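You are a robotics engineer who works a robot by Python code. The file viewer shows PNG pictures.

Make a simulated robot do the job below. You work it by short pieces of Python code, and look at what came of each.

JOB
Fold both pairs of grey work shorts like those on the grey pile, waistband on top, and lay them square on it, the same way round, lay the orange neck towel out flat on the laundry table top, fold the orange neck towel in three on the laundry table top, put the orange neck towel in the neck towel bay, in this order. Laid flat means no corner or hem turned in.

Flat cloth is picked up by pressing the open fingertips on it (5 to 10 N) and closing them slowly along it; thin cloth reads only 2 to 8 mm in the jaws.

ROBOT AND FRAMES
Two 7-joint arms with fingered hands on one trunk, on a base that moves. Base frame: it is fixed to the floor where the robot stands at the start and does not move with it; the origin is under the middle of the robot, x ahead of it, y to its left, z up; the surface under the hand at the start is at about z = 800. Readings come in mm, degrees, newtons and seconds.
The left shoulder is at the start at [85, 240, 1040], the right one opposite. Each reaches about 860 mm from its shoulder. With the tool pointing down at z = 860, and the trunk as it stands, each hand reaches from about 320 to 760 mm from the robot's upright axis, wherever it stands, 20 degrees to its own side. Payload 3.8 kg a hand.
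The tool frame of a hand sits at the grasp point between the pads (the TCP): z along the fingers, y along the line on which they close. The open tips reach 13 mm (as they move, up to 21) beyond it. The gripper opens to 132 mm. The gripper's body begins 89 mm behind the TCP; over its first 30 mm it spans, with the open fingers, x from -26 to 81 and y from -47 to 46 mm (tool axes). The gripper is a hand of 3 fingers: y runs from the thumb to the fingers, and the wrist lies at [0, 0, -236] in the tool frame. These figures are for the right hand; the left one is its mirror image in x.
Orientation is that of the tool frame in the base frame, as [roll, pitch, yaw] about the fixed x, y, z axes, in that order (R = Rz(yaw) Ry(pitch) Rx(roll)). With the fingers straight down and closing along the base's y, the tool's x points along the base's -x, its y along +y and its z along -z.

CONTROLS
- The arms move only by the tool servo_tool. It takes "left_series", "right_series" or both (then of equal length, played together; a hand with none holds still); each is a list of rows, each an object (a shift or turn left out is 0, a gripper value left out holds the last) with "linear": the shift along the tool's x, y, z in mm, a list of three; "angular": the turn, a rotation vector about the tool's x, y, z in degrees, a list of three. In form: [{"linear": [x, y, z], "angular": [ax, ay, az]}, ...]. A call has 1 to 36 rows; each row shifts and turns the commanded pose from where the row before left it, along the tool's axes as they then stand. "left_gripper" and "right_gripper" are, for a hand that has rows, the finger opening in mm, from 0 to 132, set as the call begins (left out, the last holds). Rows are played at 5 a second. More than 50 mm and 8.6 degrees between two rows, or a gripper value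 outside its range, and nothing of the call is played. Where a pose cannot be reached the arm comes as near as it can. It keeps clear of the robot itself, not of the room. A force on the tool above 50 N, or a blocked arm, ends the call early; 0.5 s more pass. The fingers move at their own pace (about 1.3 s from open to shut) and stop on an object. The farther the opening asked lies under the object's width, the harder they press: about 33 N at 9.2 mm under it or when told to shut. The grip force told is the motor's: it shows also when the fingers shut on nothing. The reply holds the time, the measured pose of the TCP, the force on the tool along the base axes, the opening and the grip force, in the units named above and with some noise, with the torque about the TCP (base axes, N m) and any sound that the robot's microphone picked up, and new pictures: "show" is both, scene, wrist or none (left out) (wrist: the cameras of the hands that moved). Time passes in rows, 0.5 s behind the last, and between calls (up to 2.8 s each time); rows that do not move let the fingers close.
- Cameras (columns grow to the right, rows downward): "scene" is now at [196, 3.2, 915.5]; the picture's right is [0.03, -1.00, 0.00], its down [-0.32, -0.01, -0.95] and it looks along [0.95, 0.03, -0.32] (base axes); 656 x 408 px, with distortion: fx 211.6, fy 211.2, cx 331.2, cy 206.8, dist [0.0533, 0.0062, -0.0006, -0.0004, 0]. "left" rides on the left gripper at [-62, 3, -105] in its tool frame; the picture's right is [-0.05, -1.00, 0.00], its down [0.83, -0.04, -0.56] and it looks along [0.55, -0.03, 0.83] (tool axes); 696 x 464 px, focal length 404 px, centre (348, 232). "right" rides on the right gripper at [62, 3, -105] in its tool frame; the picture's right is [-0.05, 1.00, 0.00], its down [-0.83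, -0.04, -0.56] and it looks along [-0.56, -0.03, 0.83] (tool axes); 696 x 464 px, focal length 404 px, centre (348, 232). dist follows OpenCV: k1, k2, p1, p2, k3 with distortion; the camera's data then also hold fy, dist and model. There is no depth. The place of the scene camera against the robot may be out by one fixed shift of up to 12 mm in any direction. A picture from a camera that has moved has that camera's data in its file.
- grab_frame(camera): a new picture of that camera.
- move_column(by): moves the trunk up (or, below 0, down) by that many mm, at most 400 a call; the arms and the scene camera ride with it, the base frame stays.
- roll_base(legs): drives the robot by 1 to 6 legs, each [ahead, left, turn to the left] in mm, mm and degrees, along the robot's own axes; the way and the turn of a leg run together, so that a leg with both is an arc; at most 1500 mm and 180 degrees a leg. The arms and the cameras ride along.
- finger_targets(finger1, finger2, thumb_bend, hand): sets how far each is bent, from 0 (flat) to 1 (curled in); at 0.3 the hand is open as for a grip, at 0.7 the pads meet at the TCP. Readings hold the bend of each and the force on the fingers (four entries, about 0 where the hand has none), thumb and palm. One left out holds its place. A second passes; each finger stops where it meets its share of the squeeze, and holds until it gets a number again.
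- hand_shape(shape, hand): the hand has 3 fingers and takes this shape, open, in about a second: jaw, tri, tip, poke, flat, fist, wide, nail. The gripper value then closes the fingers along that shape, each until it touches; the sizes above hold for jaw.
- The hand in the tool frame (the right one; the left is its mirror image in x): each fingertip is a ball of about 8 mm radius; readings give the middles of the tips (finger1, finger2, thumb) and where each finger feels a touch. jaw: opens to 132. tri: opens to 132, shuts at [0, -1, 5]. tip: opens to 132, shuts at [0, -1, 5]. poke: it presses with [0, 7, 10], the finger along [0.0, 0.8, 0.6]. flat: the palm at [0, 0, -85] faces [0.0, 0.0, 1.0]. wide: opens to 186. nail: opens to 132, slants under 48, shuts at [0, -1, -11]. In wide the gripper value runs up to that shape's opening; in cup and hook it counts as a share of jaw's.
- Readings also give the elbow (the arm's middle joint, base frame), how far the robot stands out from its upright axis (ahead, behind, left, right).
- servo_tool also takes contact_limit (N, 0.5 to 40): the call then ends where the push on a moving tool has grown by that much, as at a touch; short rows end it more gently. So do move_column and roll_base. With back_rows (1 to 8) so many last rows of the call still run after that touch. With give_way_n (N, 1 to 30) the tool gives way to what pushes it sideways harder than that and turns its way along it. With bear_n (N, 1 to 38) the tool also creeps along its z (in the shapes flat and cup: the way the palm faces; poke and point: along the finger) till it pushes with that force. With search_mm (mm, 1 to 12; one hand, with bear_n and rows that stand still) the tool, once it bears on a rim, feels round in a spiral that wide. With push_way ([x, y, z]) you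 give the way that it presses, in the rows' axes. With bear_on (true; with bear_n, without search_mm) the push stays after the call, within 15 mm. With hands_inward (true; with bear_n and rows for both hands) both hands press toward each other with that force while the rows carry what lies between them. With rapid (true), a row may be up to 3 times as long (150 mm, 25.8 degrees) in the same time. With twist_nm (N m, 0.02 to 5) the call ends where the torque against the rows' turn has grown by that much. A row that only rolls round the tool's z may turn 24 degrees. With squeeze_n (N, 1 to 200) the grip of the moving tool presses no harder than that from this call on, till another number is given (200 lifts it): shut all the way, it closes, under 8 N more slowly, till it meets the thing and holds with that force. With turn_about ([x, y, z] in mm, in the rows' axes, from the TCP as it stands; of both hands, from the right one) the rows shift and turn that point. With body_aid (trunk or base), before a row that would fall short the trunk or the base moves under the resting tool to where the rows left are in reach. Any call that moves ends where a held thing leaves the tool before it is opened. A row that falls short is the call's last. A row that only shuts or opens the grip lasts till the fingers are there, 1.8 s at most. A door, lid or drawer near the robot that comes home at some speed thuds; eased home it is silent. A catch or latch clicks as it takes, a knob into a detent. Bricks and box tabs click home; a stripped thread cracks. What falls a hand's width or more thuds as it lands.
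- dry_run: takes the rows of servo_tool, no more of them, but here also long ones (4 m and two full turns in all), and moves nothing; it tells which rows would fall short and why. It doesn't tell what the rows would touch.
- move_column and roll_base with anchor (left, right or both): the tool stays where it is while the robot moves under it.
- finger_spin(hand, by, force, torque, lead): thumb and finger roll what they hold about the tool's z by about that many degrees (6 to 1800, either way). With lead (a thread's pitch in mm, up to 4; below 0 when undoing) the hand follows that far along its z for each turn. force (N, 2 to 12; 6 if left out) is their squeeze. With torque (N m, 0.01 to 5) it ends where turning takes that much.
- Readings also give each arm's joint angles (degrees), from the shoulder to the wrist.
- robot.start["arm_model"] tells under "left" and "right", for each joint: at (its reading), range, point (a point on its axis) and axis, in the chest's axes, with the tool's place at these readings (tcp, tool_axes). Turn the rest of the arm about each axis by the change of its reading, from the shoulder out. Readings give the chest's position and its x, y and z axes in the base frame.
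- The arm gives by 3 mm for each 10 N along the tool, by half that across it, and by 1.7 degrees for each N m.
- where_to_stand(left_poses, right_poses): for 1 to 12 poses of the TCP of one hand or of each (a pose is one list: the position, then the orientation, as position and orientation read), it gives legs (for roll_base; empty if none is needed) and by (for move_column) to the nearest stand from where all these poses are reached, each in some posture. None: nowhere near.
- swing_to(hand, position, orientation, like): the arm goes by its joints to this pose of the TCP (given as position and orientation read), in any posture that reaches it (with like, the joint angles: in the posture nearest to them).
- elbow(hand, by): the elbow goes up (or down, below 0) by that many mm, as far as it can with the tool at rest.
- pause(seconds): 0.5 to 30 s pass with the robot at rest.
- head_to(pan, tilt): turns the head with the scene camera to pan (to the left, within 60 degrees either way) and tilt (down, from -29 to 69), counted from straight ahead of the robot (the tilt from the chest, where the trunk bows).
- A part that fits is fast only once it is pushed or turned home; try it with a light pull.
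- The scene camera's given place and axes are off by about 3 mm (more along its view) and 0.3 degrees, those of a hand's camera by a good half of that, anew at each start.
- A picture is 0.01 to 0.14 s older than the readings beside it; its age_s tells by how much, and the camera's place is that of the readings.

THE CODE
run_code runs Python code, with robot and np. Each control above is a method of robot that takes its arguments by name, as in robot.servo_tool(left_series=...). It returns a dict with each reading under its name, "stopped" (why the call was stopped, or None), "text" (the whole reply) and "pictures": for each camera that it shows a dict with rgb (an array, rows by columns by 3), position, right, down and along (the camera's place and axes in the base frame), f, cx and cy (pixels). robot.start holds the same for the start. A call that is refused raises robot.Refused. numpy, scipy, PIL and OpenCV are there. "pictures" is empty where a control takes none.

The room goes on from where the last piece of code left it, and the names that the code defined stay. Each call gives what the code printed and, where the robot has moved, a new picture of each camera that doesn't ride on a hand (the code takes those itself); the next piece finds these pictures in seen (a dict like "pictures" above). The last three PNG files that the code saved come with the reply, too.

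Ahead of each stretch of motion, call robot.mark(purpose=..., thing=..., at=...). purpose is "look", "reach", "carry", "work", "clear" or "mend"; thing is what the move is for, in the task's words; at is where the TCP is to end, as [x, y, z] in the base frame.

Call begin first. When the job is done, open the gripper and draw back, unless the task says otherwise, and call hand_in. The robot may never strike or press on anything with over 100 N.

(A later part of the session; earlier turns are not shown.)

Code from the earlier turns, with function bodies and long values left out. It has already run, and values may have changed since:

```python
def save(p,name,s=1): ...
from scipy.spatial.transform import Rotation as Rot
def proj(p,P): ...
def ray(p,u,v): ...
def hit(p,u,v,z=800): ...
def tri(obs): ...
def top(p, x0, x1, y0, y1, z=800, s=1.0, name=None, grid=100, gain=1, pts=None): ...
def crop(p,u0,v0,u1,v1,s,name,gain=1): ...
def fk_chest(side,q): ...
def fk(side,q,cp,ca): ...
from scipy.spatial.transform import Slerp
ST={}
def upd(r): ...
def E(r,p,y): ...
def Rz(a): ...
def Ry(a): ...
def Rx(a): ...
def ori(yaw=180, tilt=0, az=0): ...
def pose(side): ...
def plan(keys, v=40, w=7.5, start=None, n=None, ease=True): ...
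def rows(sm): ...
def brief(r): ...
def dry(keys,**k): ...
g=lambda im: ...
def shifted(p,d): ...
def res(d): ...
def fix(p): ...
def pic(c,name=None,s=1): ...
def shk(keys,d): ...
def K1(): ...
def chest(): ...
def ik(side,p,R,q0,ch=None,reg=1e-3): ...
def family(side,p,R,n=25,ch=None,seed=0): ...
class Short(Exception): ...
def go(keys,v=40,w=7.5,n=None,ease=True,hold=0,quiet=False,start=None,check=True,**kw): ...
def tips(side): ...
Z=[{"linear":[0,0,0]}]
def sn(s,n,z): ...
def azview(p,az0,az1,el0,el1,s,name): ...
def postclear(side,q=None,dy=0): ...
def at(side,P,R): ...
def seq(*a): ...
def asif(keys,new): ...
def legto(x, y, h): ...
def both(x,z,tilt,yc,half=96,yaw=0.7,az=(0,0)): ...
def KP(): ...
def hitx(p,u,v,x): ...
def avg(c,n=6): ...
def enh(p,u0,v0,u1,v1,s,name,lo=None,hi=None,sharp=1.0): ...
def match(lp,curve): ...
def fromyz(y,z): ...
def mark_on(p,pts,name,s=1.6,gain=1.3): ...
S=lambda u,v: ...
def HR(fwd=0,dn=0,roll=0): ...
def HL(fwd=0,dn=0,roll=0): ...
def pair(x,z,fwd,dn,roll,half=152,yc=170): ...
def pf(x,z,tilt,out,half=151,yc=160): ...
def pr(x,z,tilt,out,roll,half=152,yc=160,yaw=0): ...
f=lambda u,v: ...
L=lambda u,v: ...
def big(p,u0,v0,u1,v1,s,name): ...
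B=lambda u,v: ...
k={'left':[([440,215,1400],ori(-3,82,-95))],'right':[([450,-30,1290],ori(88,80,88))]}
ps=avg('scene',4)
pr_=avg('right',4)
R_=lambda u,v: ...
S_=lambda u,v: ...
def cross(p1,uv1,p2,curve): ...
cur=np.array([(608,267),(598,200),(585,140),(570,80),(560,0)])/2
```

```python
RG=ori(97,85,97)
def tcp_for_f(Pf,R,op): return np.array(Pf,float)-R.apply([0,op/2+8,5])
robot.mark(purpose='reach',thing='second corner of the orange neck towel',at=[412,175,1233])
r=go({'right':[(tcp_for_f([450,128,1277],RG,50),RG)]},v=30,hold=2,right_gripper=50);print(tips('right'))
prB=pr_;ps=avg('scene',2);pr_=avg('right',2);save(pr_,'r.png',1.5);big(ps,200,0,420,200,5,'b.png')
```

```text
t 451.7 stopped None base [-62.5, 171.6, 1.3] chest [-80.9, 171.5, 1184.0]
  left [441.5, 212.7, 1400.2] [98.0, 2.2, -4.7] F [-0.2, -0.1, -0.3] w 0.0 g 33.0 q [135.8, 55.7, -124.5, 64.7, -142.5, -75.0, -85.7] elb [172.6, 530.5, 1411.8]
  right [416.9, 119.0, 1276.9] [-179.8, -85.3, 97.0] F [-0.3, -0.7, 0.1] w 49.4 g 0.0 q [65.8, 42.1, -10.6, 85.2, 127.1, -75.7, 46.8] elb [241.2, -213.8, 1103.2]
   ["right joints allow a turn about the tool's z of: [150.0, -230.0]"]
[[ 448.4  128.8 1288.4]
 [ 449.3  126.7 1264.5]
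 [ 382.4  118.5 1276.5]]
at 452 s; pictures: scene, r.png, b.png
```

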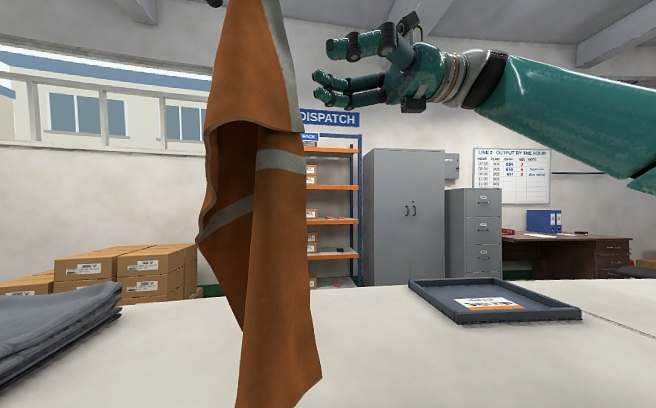

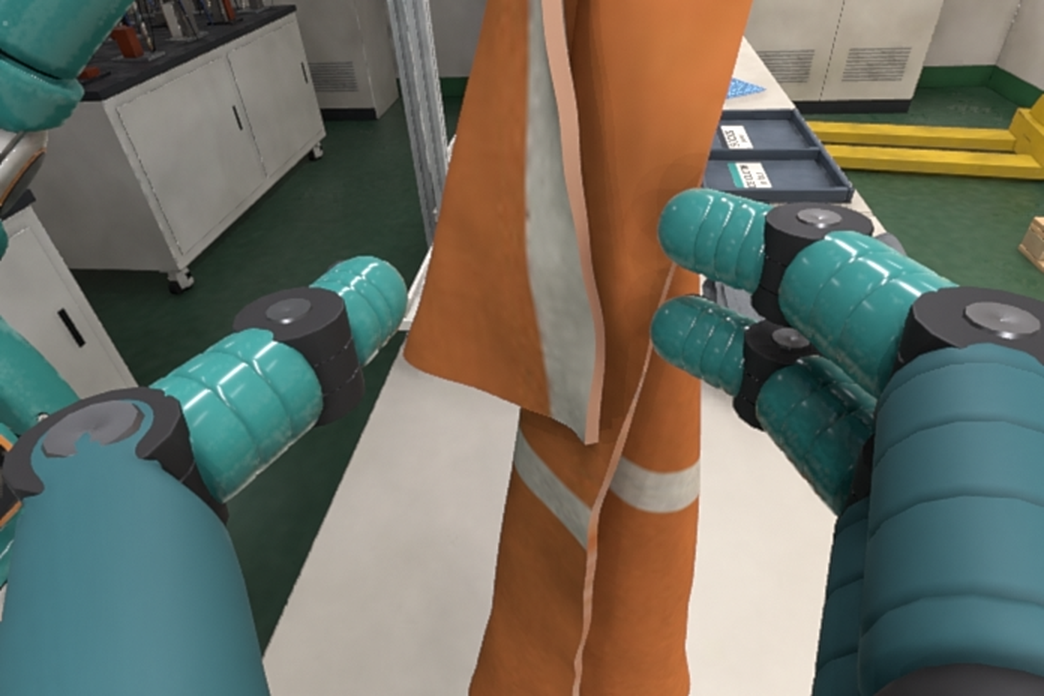

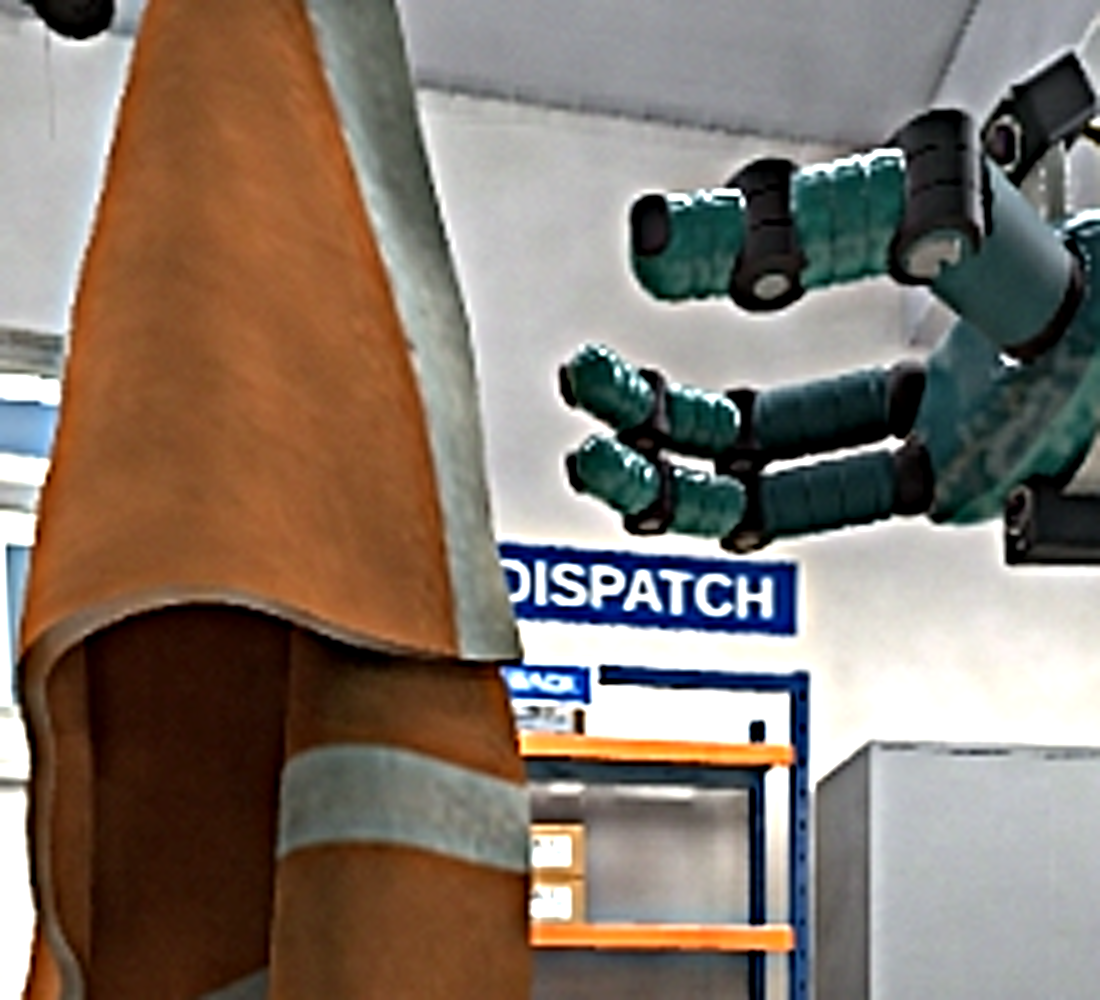

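```python
cur=np.array([(692,70),(657,330),(643,500),(620,730),(597,840)])/5+[210,0]
for uv in [(675,265),(650,350),(625,430),(597,510)]: print(cross(pr_,np.array(uv)/1.5,prB,cur))
cur=np.array([(608,267),(598,200),(585,140),(570,80),(560,0)])/2
for uv in [(597,442),(603,340),(585,230),(577,120)]: print('band',cross(pr_,np.array(uv)/1.5,ps,cur))
for P in [(444,187,1277),(444,170,1277),(445,180,1233)]: print(proj(pr_,np.array(P,float))*1.5)
```

```text
(array([ 453.,  171., 1257.]), np.float64(0.2))
(array([ 448.,  169., 1228.]), np.float64(0.2))
(array([ 442.,  171., 1190.]), np.float64(0.2))
(array([ 433.,  137., 1188.]), np.float64(5.8))
band (array([ 433.,  152., 1203.]), np.float64(1.8))
band (array([ 433.,  159., 1239.]), np.float64(0.2))
band (array([ 427.,  166., 1271.]), np.float64(0.3))
band (array([ 425.,  173., 1298.]), np.float64(0.1))
[646.58321869 175.86891771]
[649.01282391 201.98167849]
[640.34957901 316.14025466]
at 452 s; pictures: none, as the robot has not moved
```

```python
k={'right':[(tcp_for_f([443,155,1277],RG,50),RG),(tcp_for_f([437,184,1274],RG,50),RG),(tcp_for_f([434,181,1250],RG,50),RG),(tcp_for_f([432,178,1231],RG,50),RG)]}
r=go(k,v=13,hold=1);print(tips('right'))
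ps=avg('scene',2);pr_=avg('right',2);save(pr_,'r.png',1.5);big(ps,200,0,420,200,5,'b.png')
```

```text
t 454.2 stopped None base [-62.5, 171.6, 1.3] chest [-81.2, 171.6, 1184.2]
  left [441.5, 212.9, 1400.3] [98.0, 2.2, -4.7] F [0.1, -0.5, 0.0] w 0.0 g 32.9 q [135.6, 55.6, -124.5, 64.6, -142.4, -75.0, -85.7] elb [172.6, 530.5, 1411.8]
  right [399.5, 170.2, 1231.4] [-179.4, -84.9, 96.3] F [0.0, 0.0, -0.1] w 49.4 g 0.1 q [61.2, 38.6, -15.3, 93.1, 122.2, -67.8, 47.1] elb [231.9, -201.8, 1071.7]
   ["right joints allow a turn about the tool's z of: [150.0, -220.0]"]
[[ 431.1  179.9 1242.8]
 [ 431.9  177.7 1218.9]
 [ 365.   169.8 1231. ]]
at 454 s; pictures: scene, r.png, b.png
```

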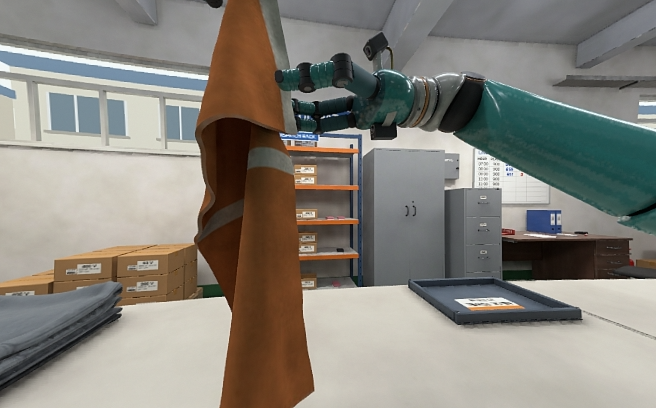

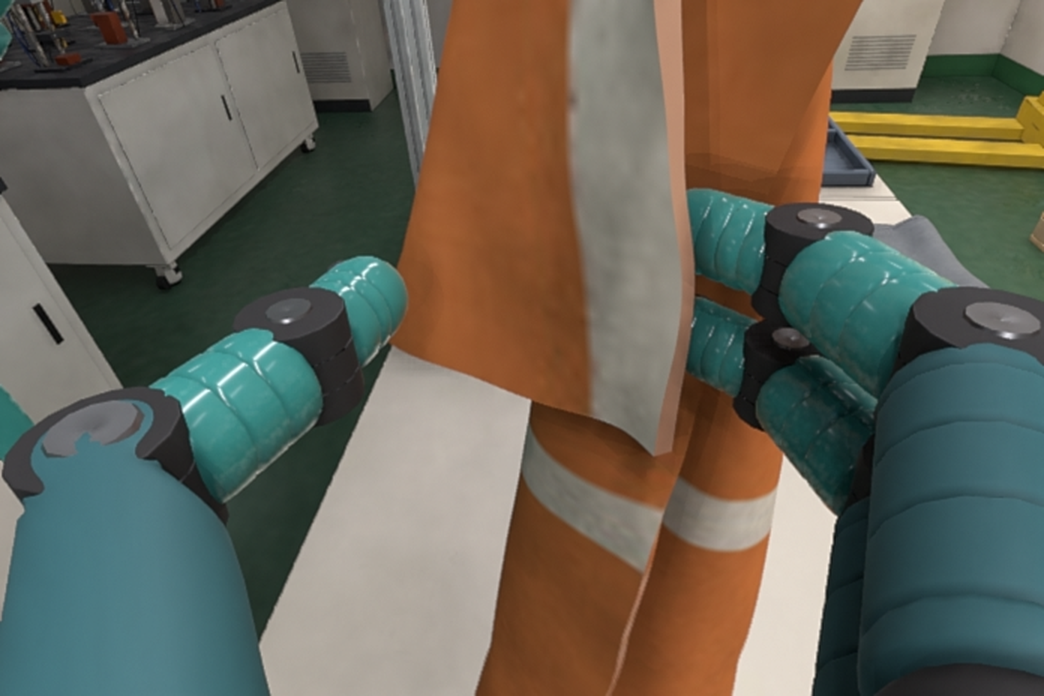

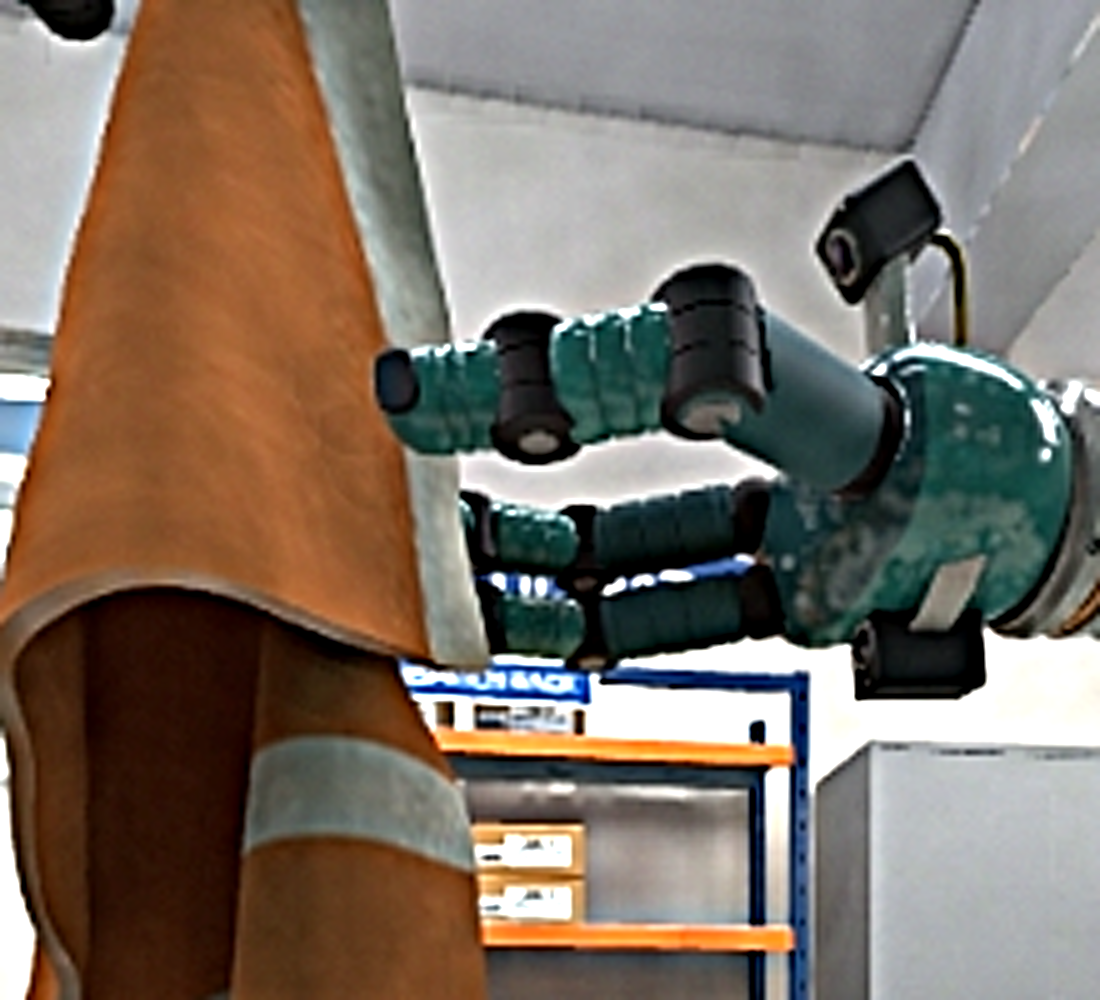

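```python
r=upd(robot.servo_tool(right_series=[{"linear":[0,17/3,5/3]}]*3+Z*3,right_gripper=0,squeeze_n=200));brief(r);print(tips('right'))
ps=avg('scene',2);pr_=avg('right',2);save(pr_,'r.png',1.5);big(ps,200,0,420,200,5,'b.png')
```

```text
t 459.0 stopped None base [-62.5, 171.6, 1.3] chest [-81.2, 171.6, 1184.2]
  left [441.6, 212.9, 1400.1] [98.0, 2.2, -4.7] F [0.3, 0.7, -0.6] w 0.0 g 32.8 q [135.6, 55.6, -124.5, 64.6, -142.4, -75.0, -85.7] elb [172.6, 530.5, 1411.8]
  right [417.7, 177.7, 1231.5] [-179.3, -84.9, 96.2] F [-1.1, -0.2, -0.6] w 3.0 g 0.1 q [63.3, 36.9, -16.1, 88.6, 121.9, -68.9, 45.1] elb [241.9, -187.7, 1079.4]
   ["right joints allow a turn about the tool's z of: [150.0, -220.0]"]
[[ 429.   185.5 1243.7]
 [ 429.9  183.9 1219.5]
 [ 408.6  182.  1230.9]]
at 459 s; pictures: scene, r.png, b.png
```

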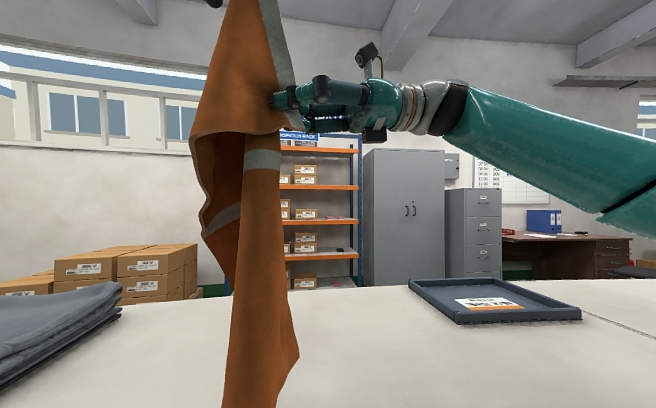

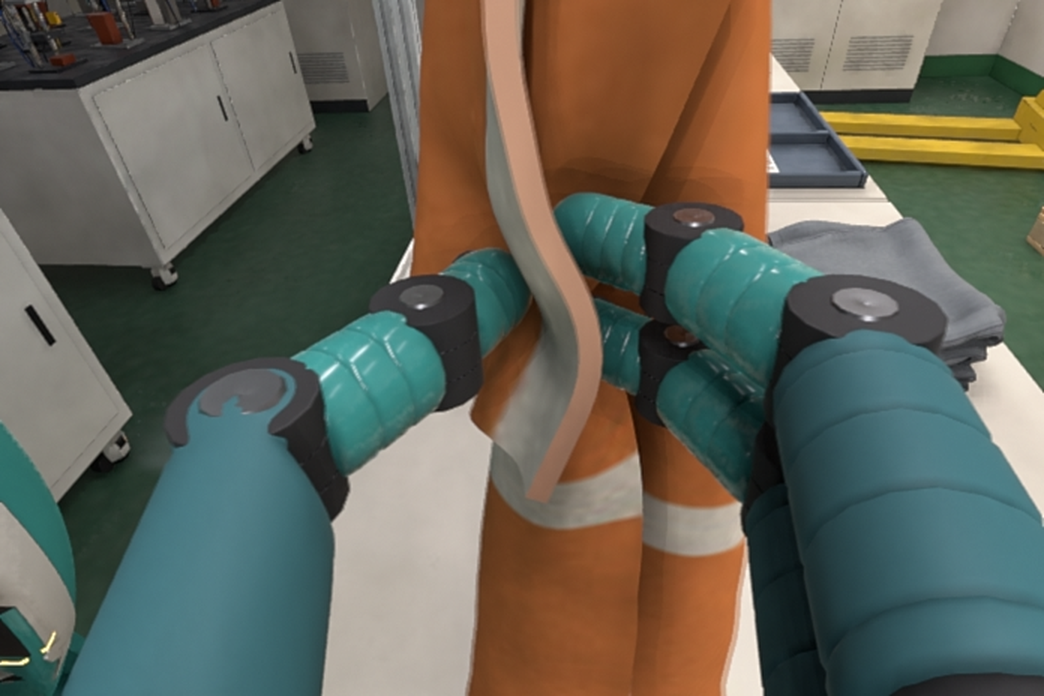

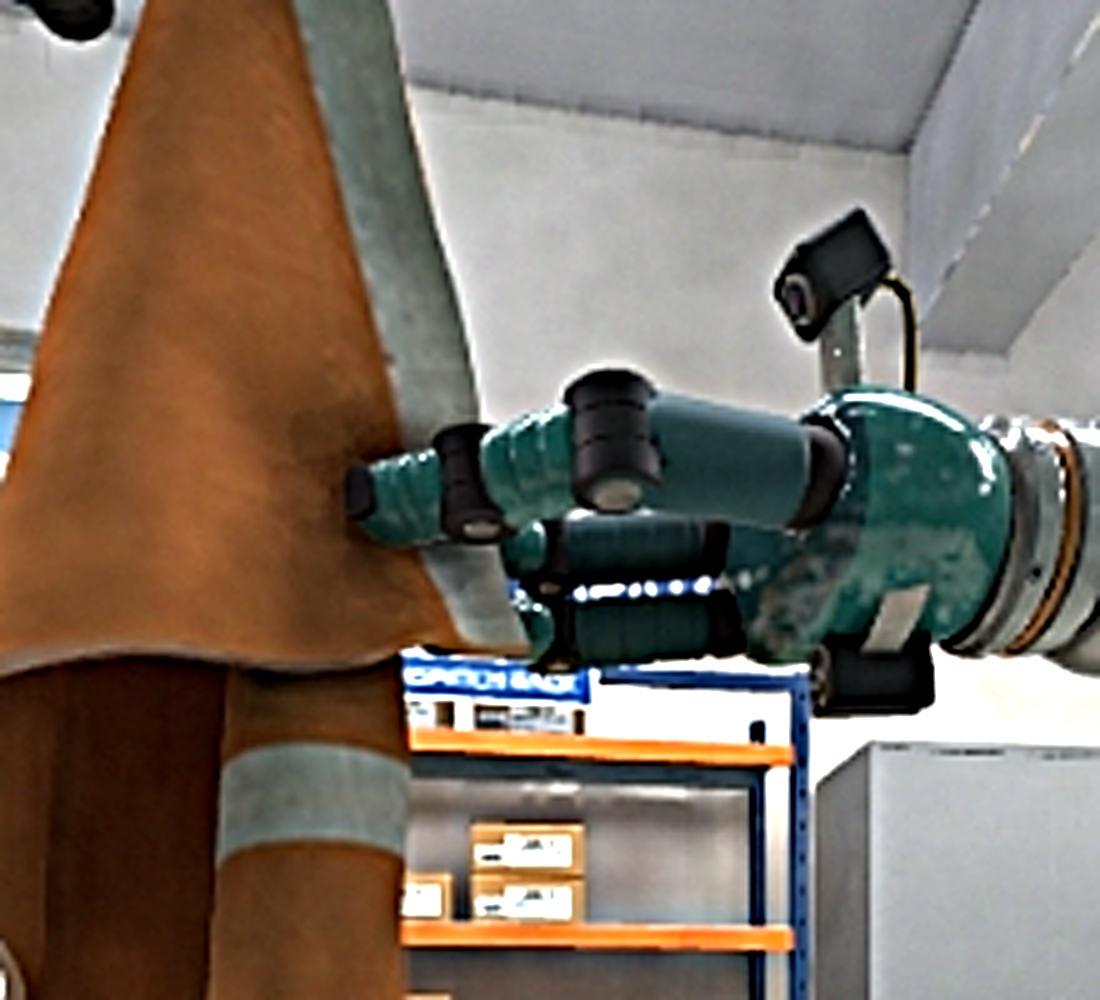

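```python
robot.mark(purpose='carry',thing='orange neck towel',at=[600,140,1370])
def tw(x,z,tilt,half=88,yc=140,inn=16): return pf(x,z,tilt,-inn,half,yc)
Rr0=pose('right')[1];Rr1=tw(0,0,80)['right'][1];sl=Slerp([0,1],Rot.concatenate([Rr0,Rr1]))
k={'left':[([470,222,1392],ori(25,82,-65)),([530,228,1380],ori(55,80,-35)),tw(600,1370,80)['left']],
   'right':[([452,118,1255],sl(0.33)),([522,70,1310],sl(0.68)),tw(600,1370,80)['right']]}
sm=plan(k,v=25,w=6);print([round(np.linalg.norm(a[0]-b[0])) for a,b in zip(sm['left'],sm['right'])])
r=go(k,v=25,w=6,hold=3)
ps=avg('scene',2);save(ps,'s.png',2);pr_=pic('right','r.png',1.2);pl=pic('left','l.png',1.2)
```

```text
[174, 174, 174, 173, 173, 173, 173, 173, 173, 173, 173, 173, 173, 173, 173, 173, 173, 174, 175, 176, 176]
t 464.1 stopped None base [-62.5, 171.6, 1.3] chest [-80.9, 171.5, 1184.0]
  left [598.5, 227.9, 1370.0] [100.0, -0.3, 73.9] F [-0.1, -1.8, -1.4] w 0.0 g 32.7 q [145.1, 50.1, -121.2, 89.6, -130.6, 28.5, -83.3] elb [153.0, 490.2, 1449.1]
  right [599.7, 51.8, 1369.4] [99.8, -0.3, 106.1] F [-0.7, 2.3, -0.5] w 0.0 g 33.2 q [90.2, 54.5, -37.7, 95.0, 43.0, -63.7, 44.7] elb [246.7, -223.3, 1240.5]
   ["left joints allow a turn about the tool's z of: [130.0, -330.0]", "right joints allow a turn about the tool's z of: [220.0, -300.0]"]
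at 466 s; pictures: scene, s.png, r.png, l.png
```

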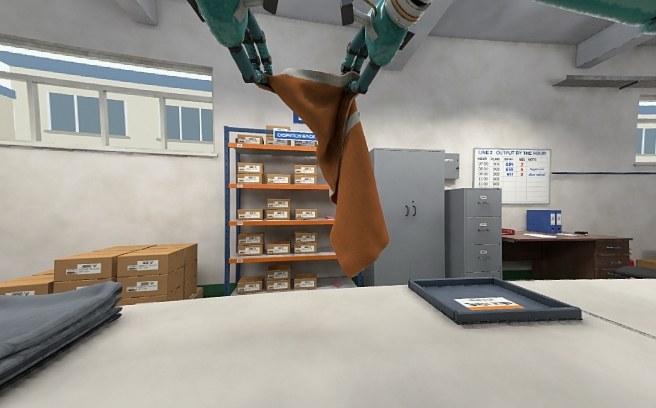

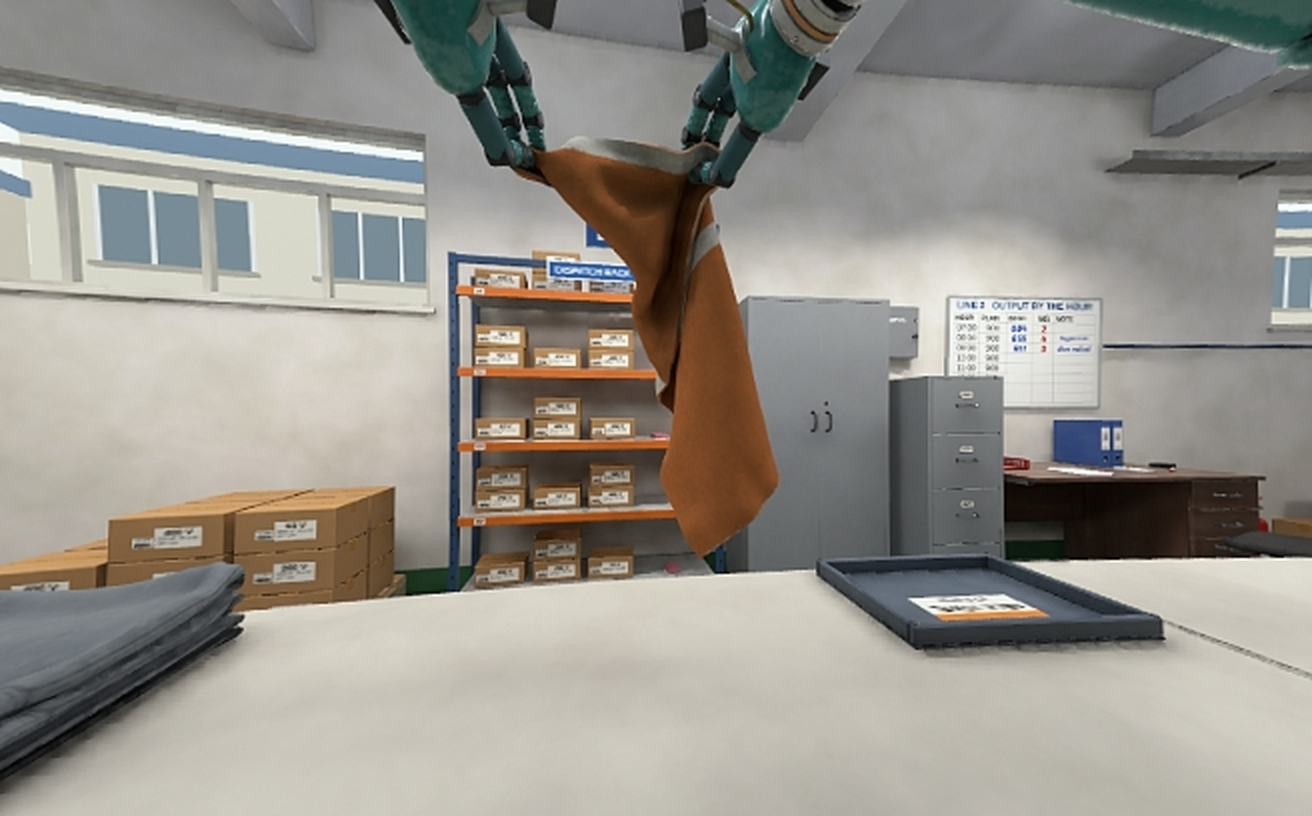

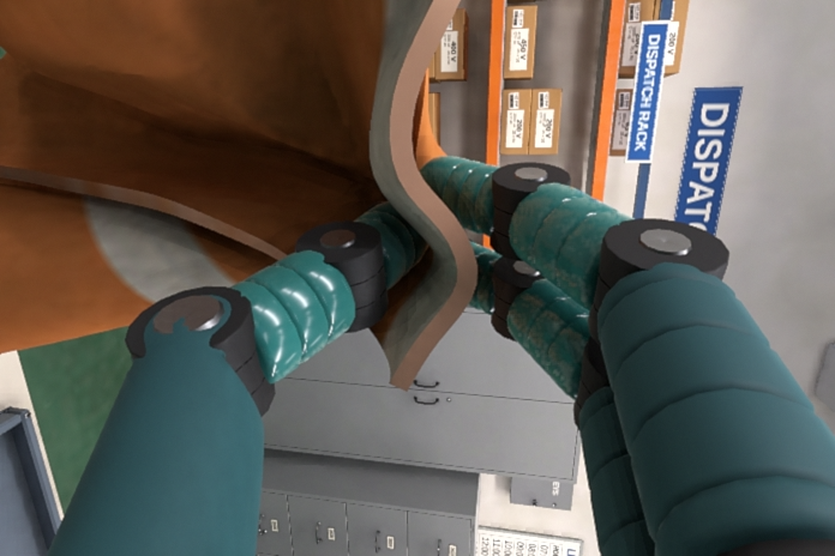

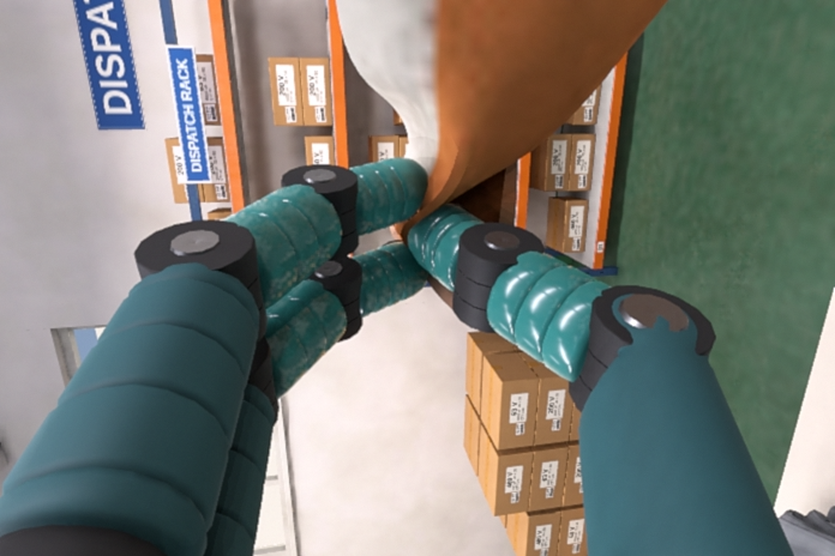

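```python
ps=avg('scene',10);big(ps,240,40,400,170,8,'a.png');pr_=avg('right',6);big(pr_,200,60,480,340,4,'b.png');print(tips('right'),tips('left'));print({k_:v for k_,v in ST.items() if 'touch' in k_ or 'bend' in k_ or 'force' in k_})
```

```text
[[ 603.1   64.9 1374.6]
 [ 611.    42.1 1376.1]
 [ 601.9   52.5 1360.7]] [[ 601.5  214.1 1373.4]
 [ 606.5  237.4 1373.1]
 [ 600.5  227.  1363.3]]
{'left_ft_force': [-0.1, -1.8, -1.4], 'left_finger_force': 32.7, 'left_bend': [0.71, 0.72, 0.71], 'left_finger forces': [0.0, 0.0, 0.0, 0.0, 0.1, 0.1], 'right_ft_force': [-0.7, 2.3, -0.5], 'right_finger_force': 33.2, 'right_bend': [0.71, 0.7, 0.7], 'right_finger forces': [0.1, 0.0, 0.0, 0.0, 0.0, 0.0], 'left_mean force': [-0.11, -2.03, -0.04], 'left_touch': [None, [16.7, 9.0, 14.8], None], 'right_mean force': [0.37, 2.31, -0.53], 'right_touch': [None, [-15.9, 6.0, 15.9], None]}
at 469 s; pictures: a.png, b.png
```

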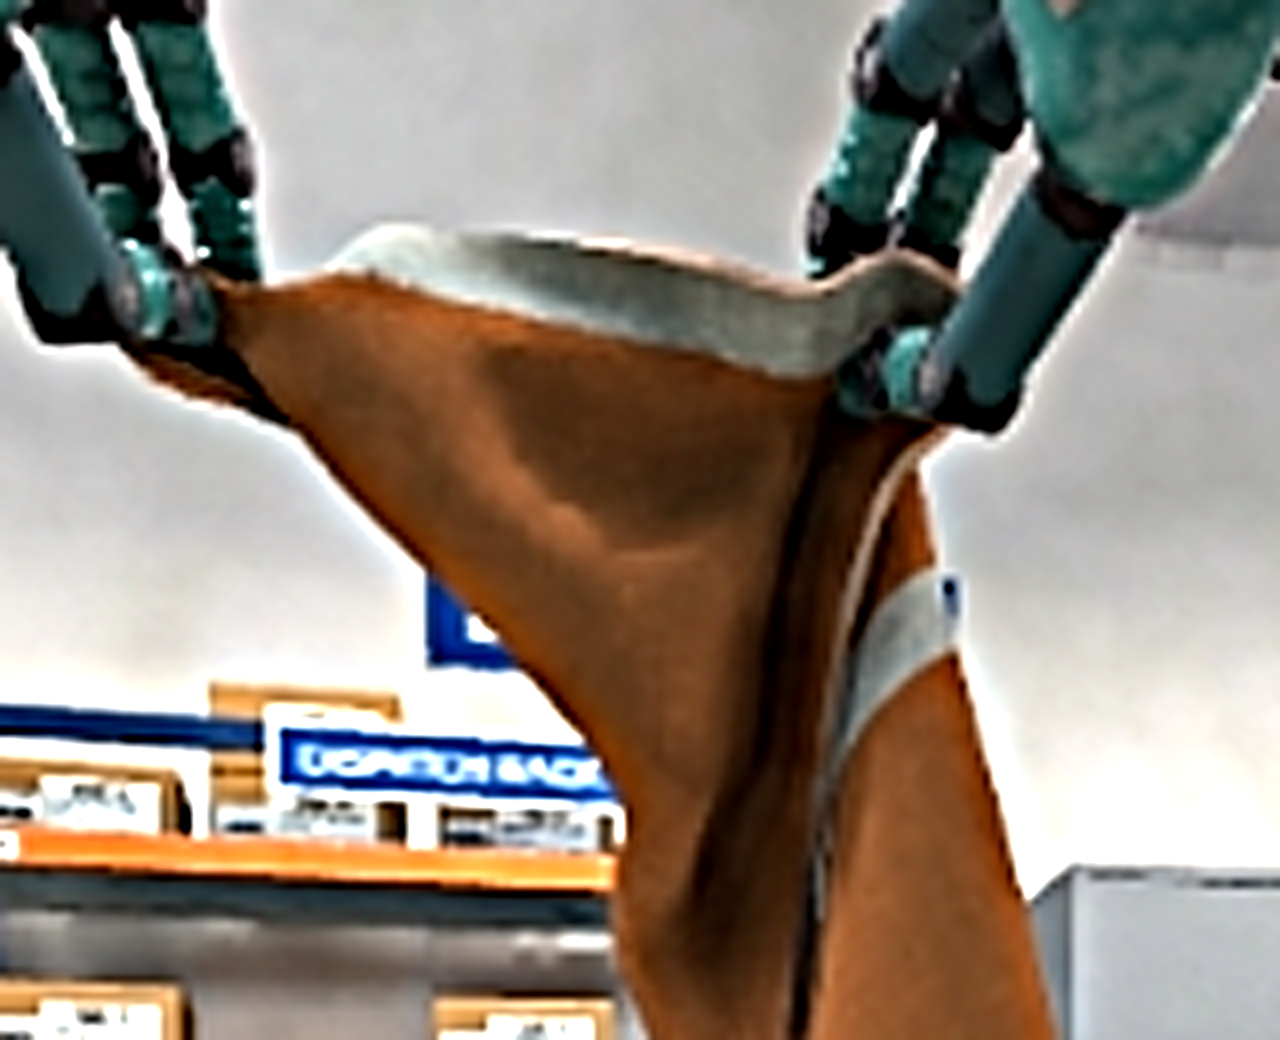

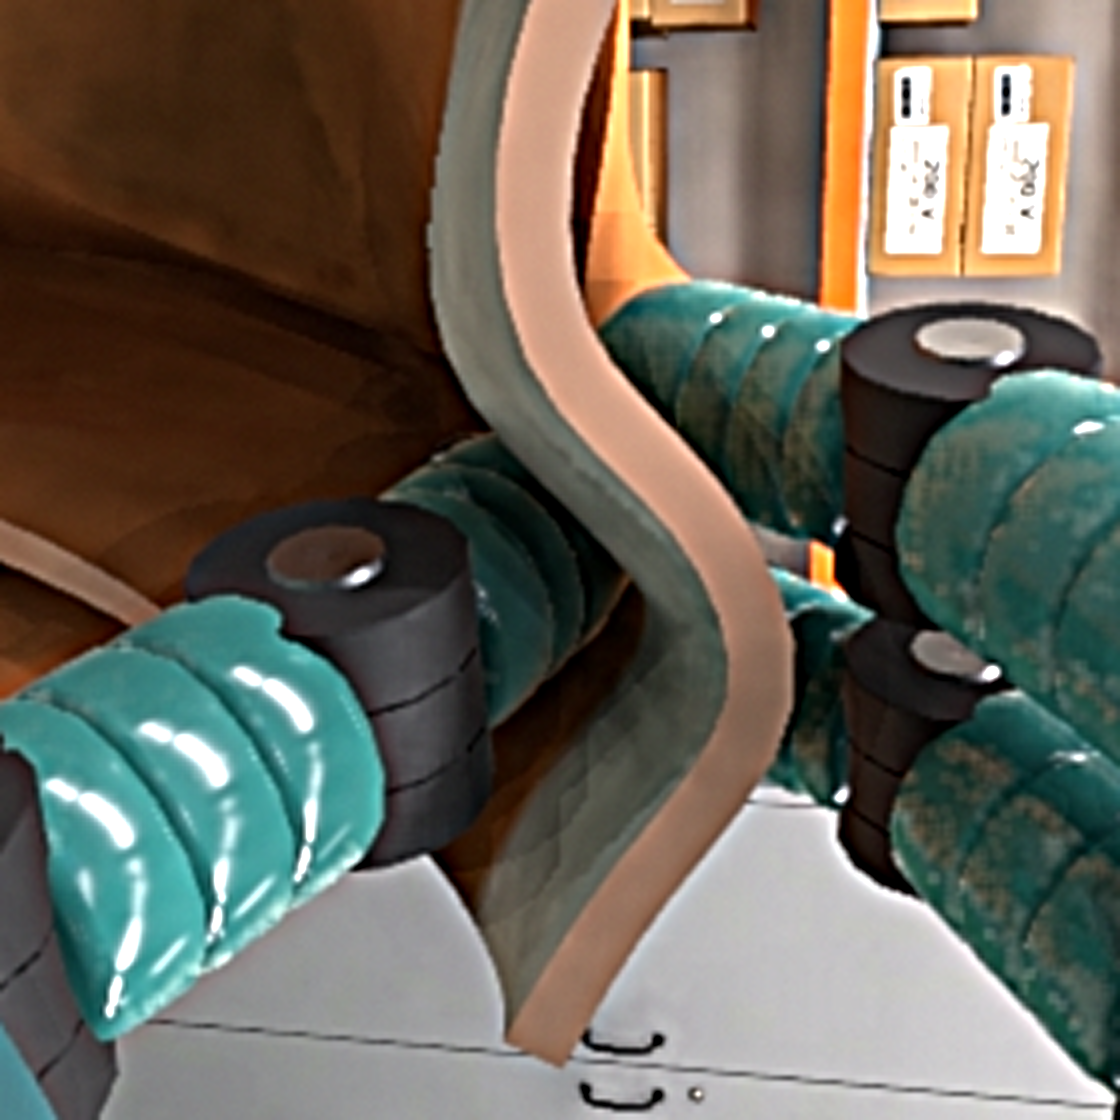

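```python
robot.mark(purpose='mend',thing='orange neck towel, caught edge',at=[380,180,1240])
RG2=ori(97,85,97)
sl=Slerp([0,1],Rot.concatenate([pose('right')[1],RG2]))
k={'left':[([530,228,1380],ori(55,80,-35)),([475,220,1392],ori(25,82,-65)),([442,213,1400],ori(-3,82,-95))],
   'right':[([512,72,1308],sl(0.33)),([432,120,1255],sl(0.68)),([378,178,1243],RG2)]}
sm=plan(k,v=25,w=6);print([round(np.linalg.norm(a[0]-b[0])) for a,b in zip(sm['left'],sm['right'])])
r=go(k,v=25,w=6,hold=3)
ps=avg('scene',2);save(ps,'s.png',2);pr_=pic('right','r.png',1.4)
```

```text
[176, 175, 175, 174, 173, 172, 172, 173, 173, 174, 174, 175, 175, 175, 174, 174, 174, 173, 173, 173, 173]
t 473.5 stopped None base [-62.5, 171.6, 1.3] chest [-80.9, 171.6, 1184.1]
  left [440.8, 214.1, 1399.7] [98.0, 1.9, -4.4] F [-1.3, -0.5, -2.2] w 0.0 g 33.0 q [135.7, 55.6, -124.4, 64.6, -142.6, -74.7, -85.8] elb [174.3, 530.6, 1411.6]
  right [379.2, 175.3, 1242.9] [-178.3, -84.8, 95.3] F [0.4, -0.4, 2.0] w 0.0 g 32.9 q [61.1, 40.1, -15.5, 98.6, 121.9, -64.9, 51.6] elb [229.8, -209.8, 1075.9]
   ["left joints allow a turn about the tool's z of: [90.0, -260.0]", "right joints allow a turn about the tool's z of: [150.0, -230.0]"]
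at 474 s; pictures: scene, s.png, r.png
```

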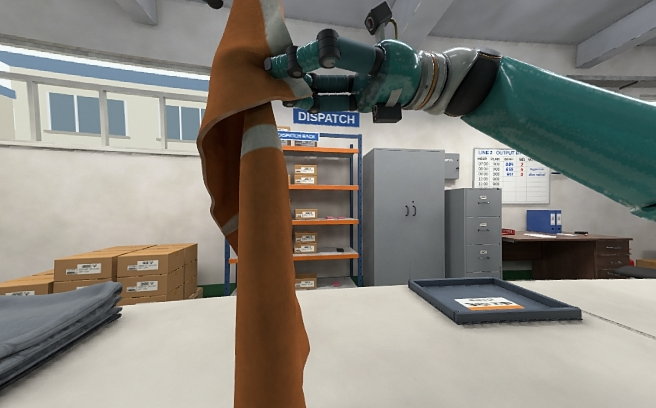

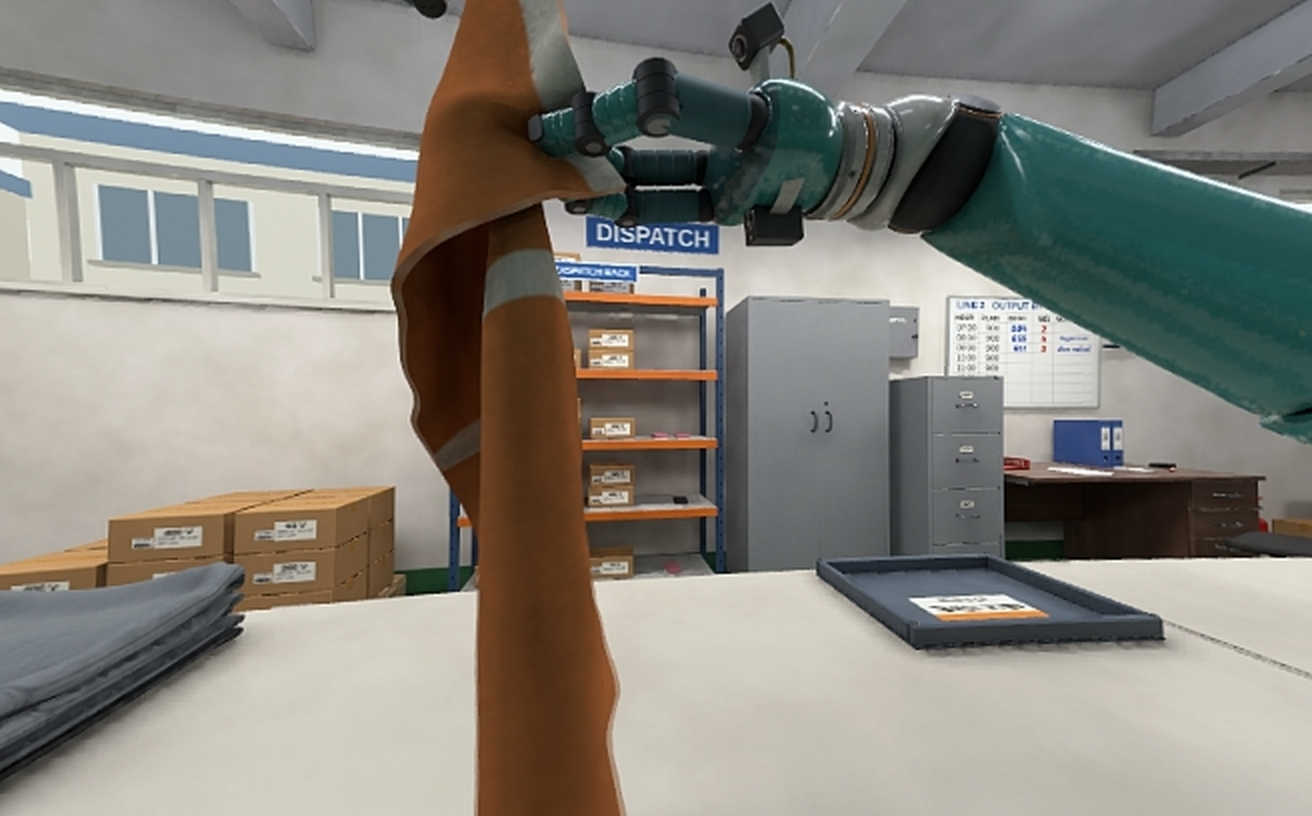

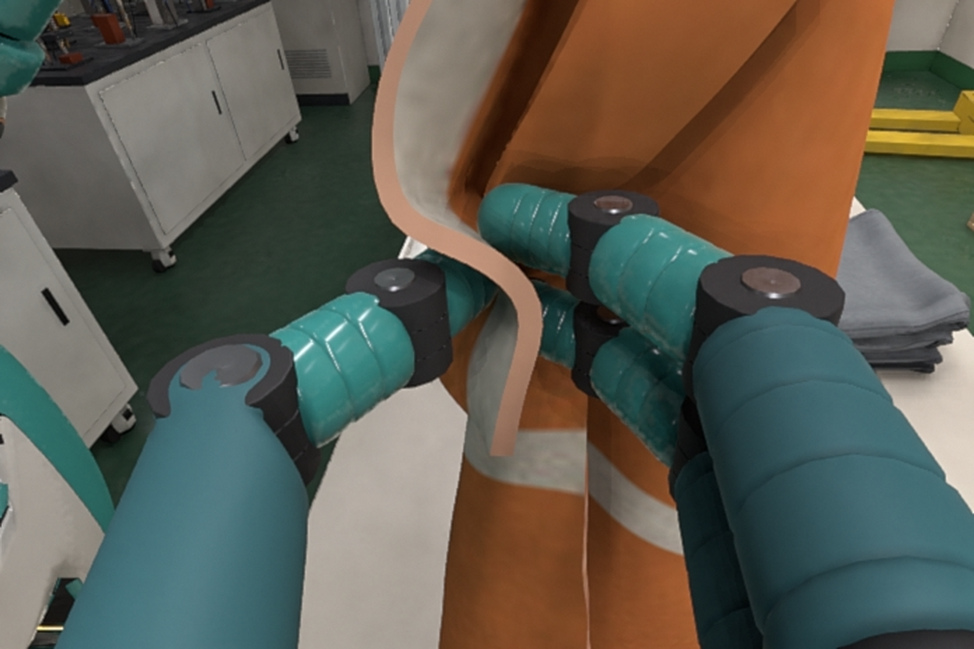

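```python
r=upd(robot.servo_tool(right_series=[{"linear":[0,-4,0]}]*2+Z*3,right_gripper=26));brief(r);print(tips('right'))
ps=avg('scene',2);save(ps,'s.png',2);pr_=pic('right','r.png',1.4)
```

```text
t 478.6 stopped None base [-62.5, 171.6, 1.3] chest [-81.0, 171.6, 1184.1]
  left [440.9, 214.3, 1400.2] [98.0, 1.9, -4.3] F [0.0, -1.0, -0.8] w 0.0 g 33.7 q [135.8, 55.7, -124.4, 64.5, -142.6, -74.7, -85.8] elb [174.3, 530.6, 1411.6]
  right [369.9, 175.8, 1243.9] [-178.0, -84.8, 94.9] F [-0.6, -1.2, -0.5] w 28.1 g 0.0 q [60.4, 40.7, -15.2, 100.7, 121.7, -64.2, 52.7] elb [228.4, -214.2, 1074.0]
   ["right joints allow a turn about the tool's z of: [150.0, -230.0]"]
[[ 389.7  184.7 1254.7]
 [ 390.3  182.1 1231.9]
 [ 347.9  177.4 1244. ]]
at 479 s; pictures: scene, s.png, r.png
```

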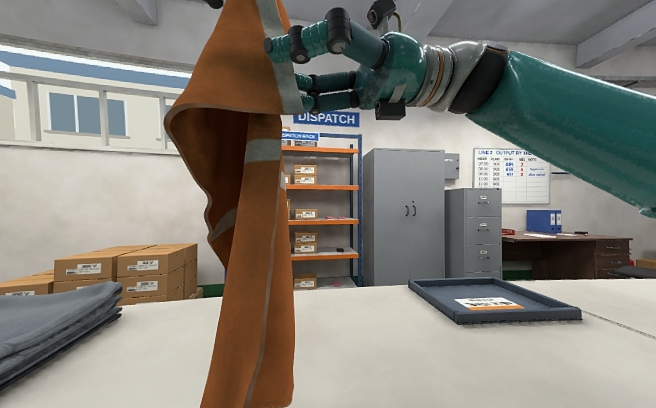

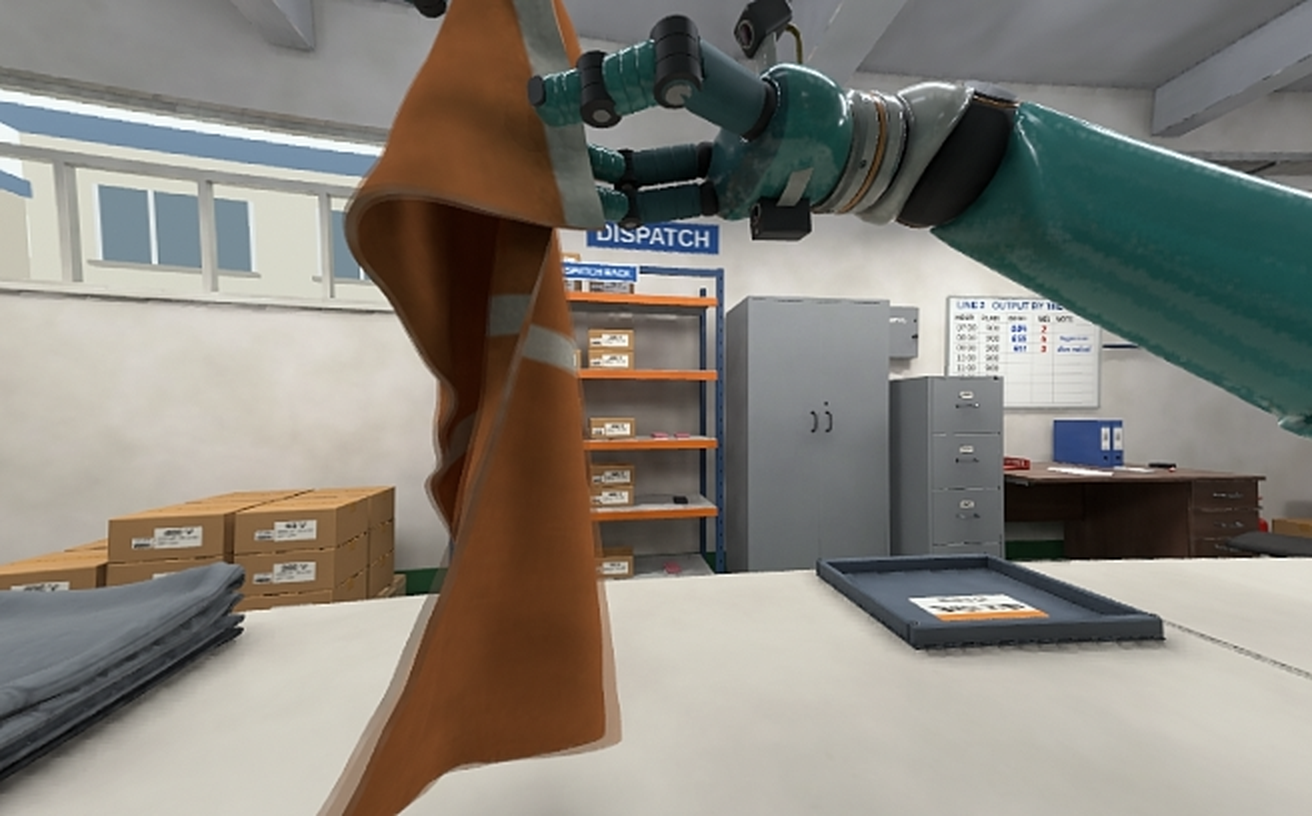

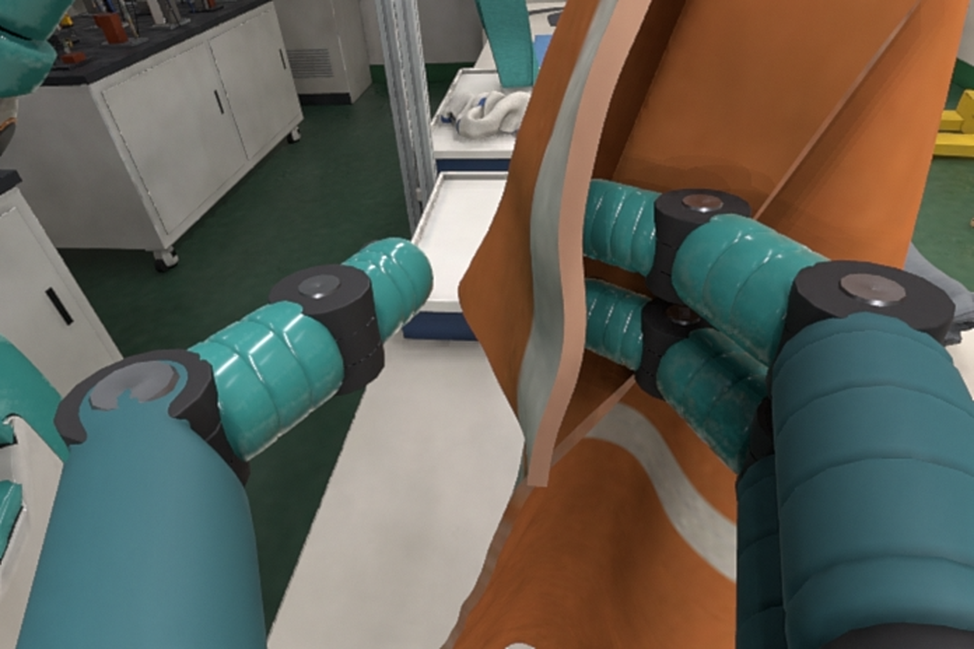

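```python
ps=avg('scene',3);pr_=avg('right',3);big(ps,190,0,370,220,5,'a.png');save(pr_,'r.png',1.5)
for t in tips('right'): print(proj(ps,t),(proj(ps,t)-[190,0])*5,proj(pr_,t)*1.5)
```

```text
[276.01045494  70.67344613] [430.0522747  353.36723066] [624.63723228 243.62938766]
[278.91090151  93.07544844] [444.55450756 465.37724221] [622.14571203 341.41422364]
[279.40812562  53.61510051] [447.04062809 268.07550253] [420.59940498 304.02801398]
at 483 s; pictures: a.png, r.png
```

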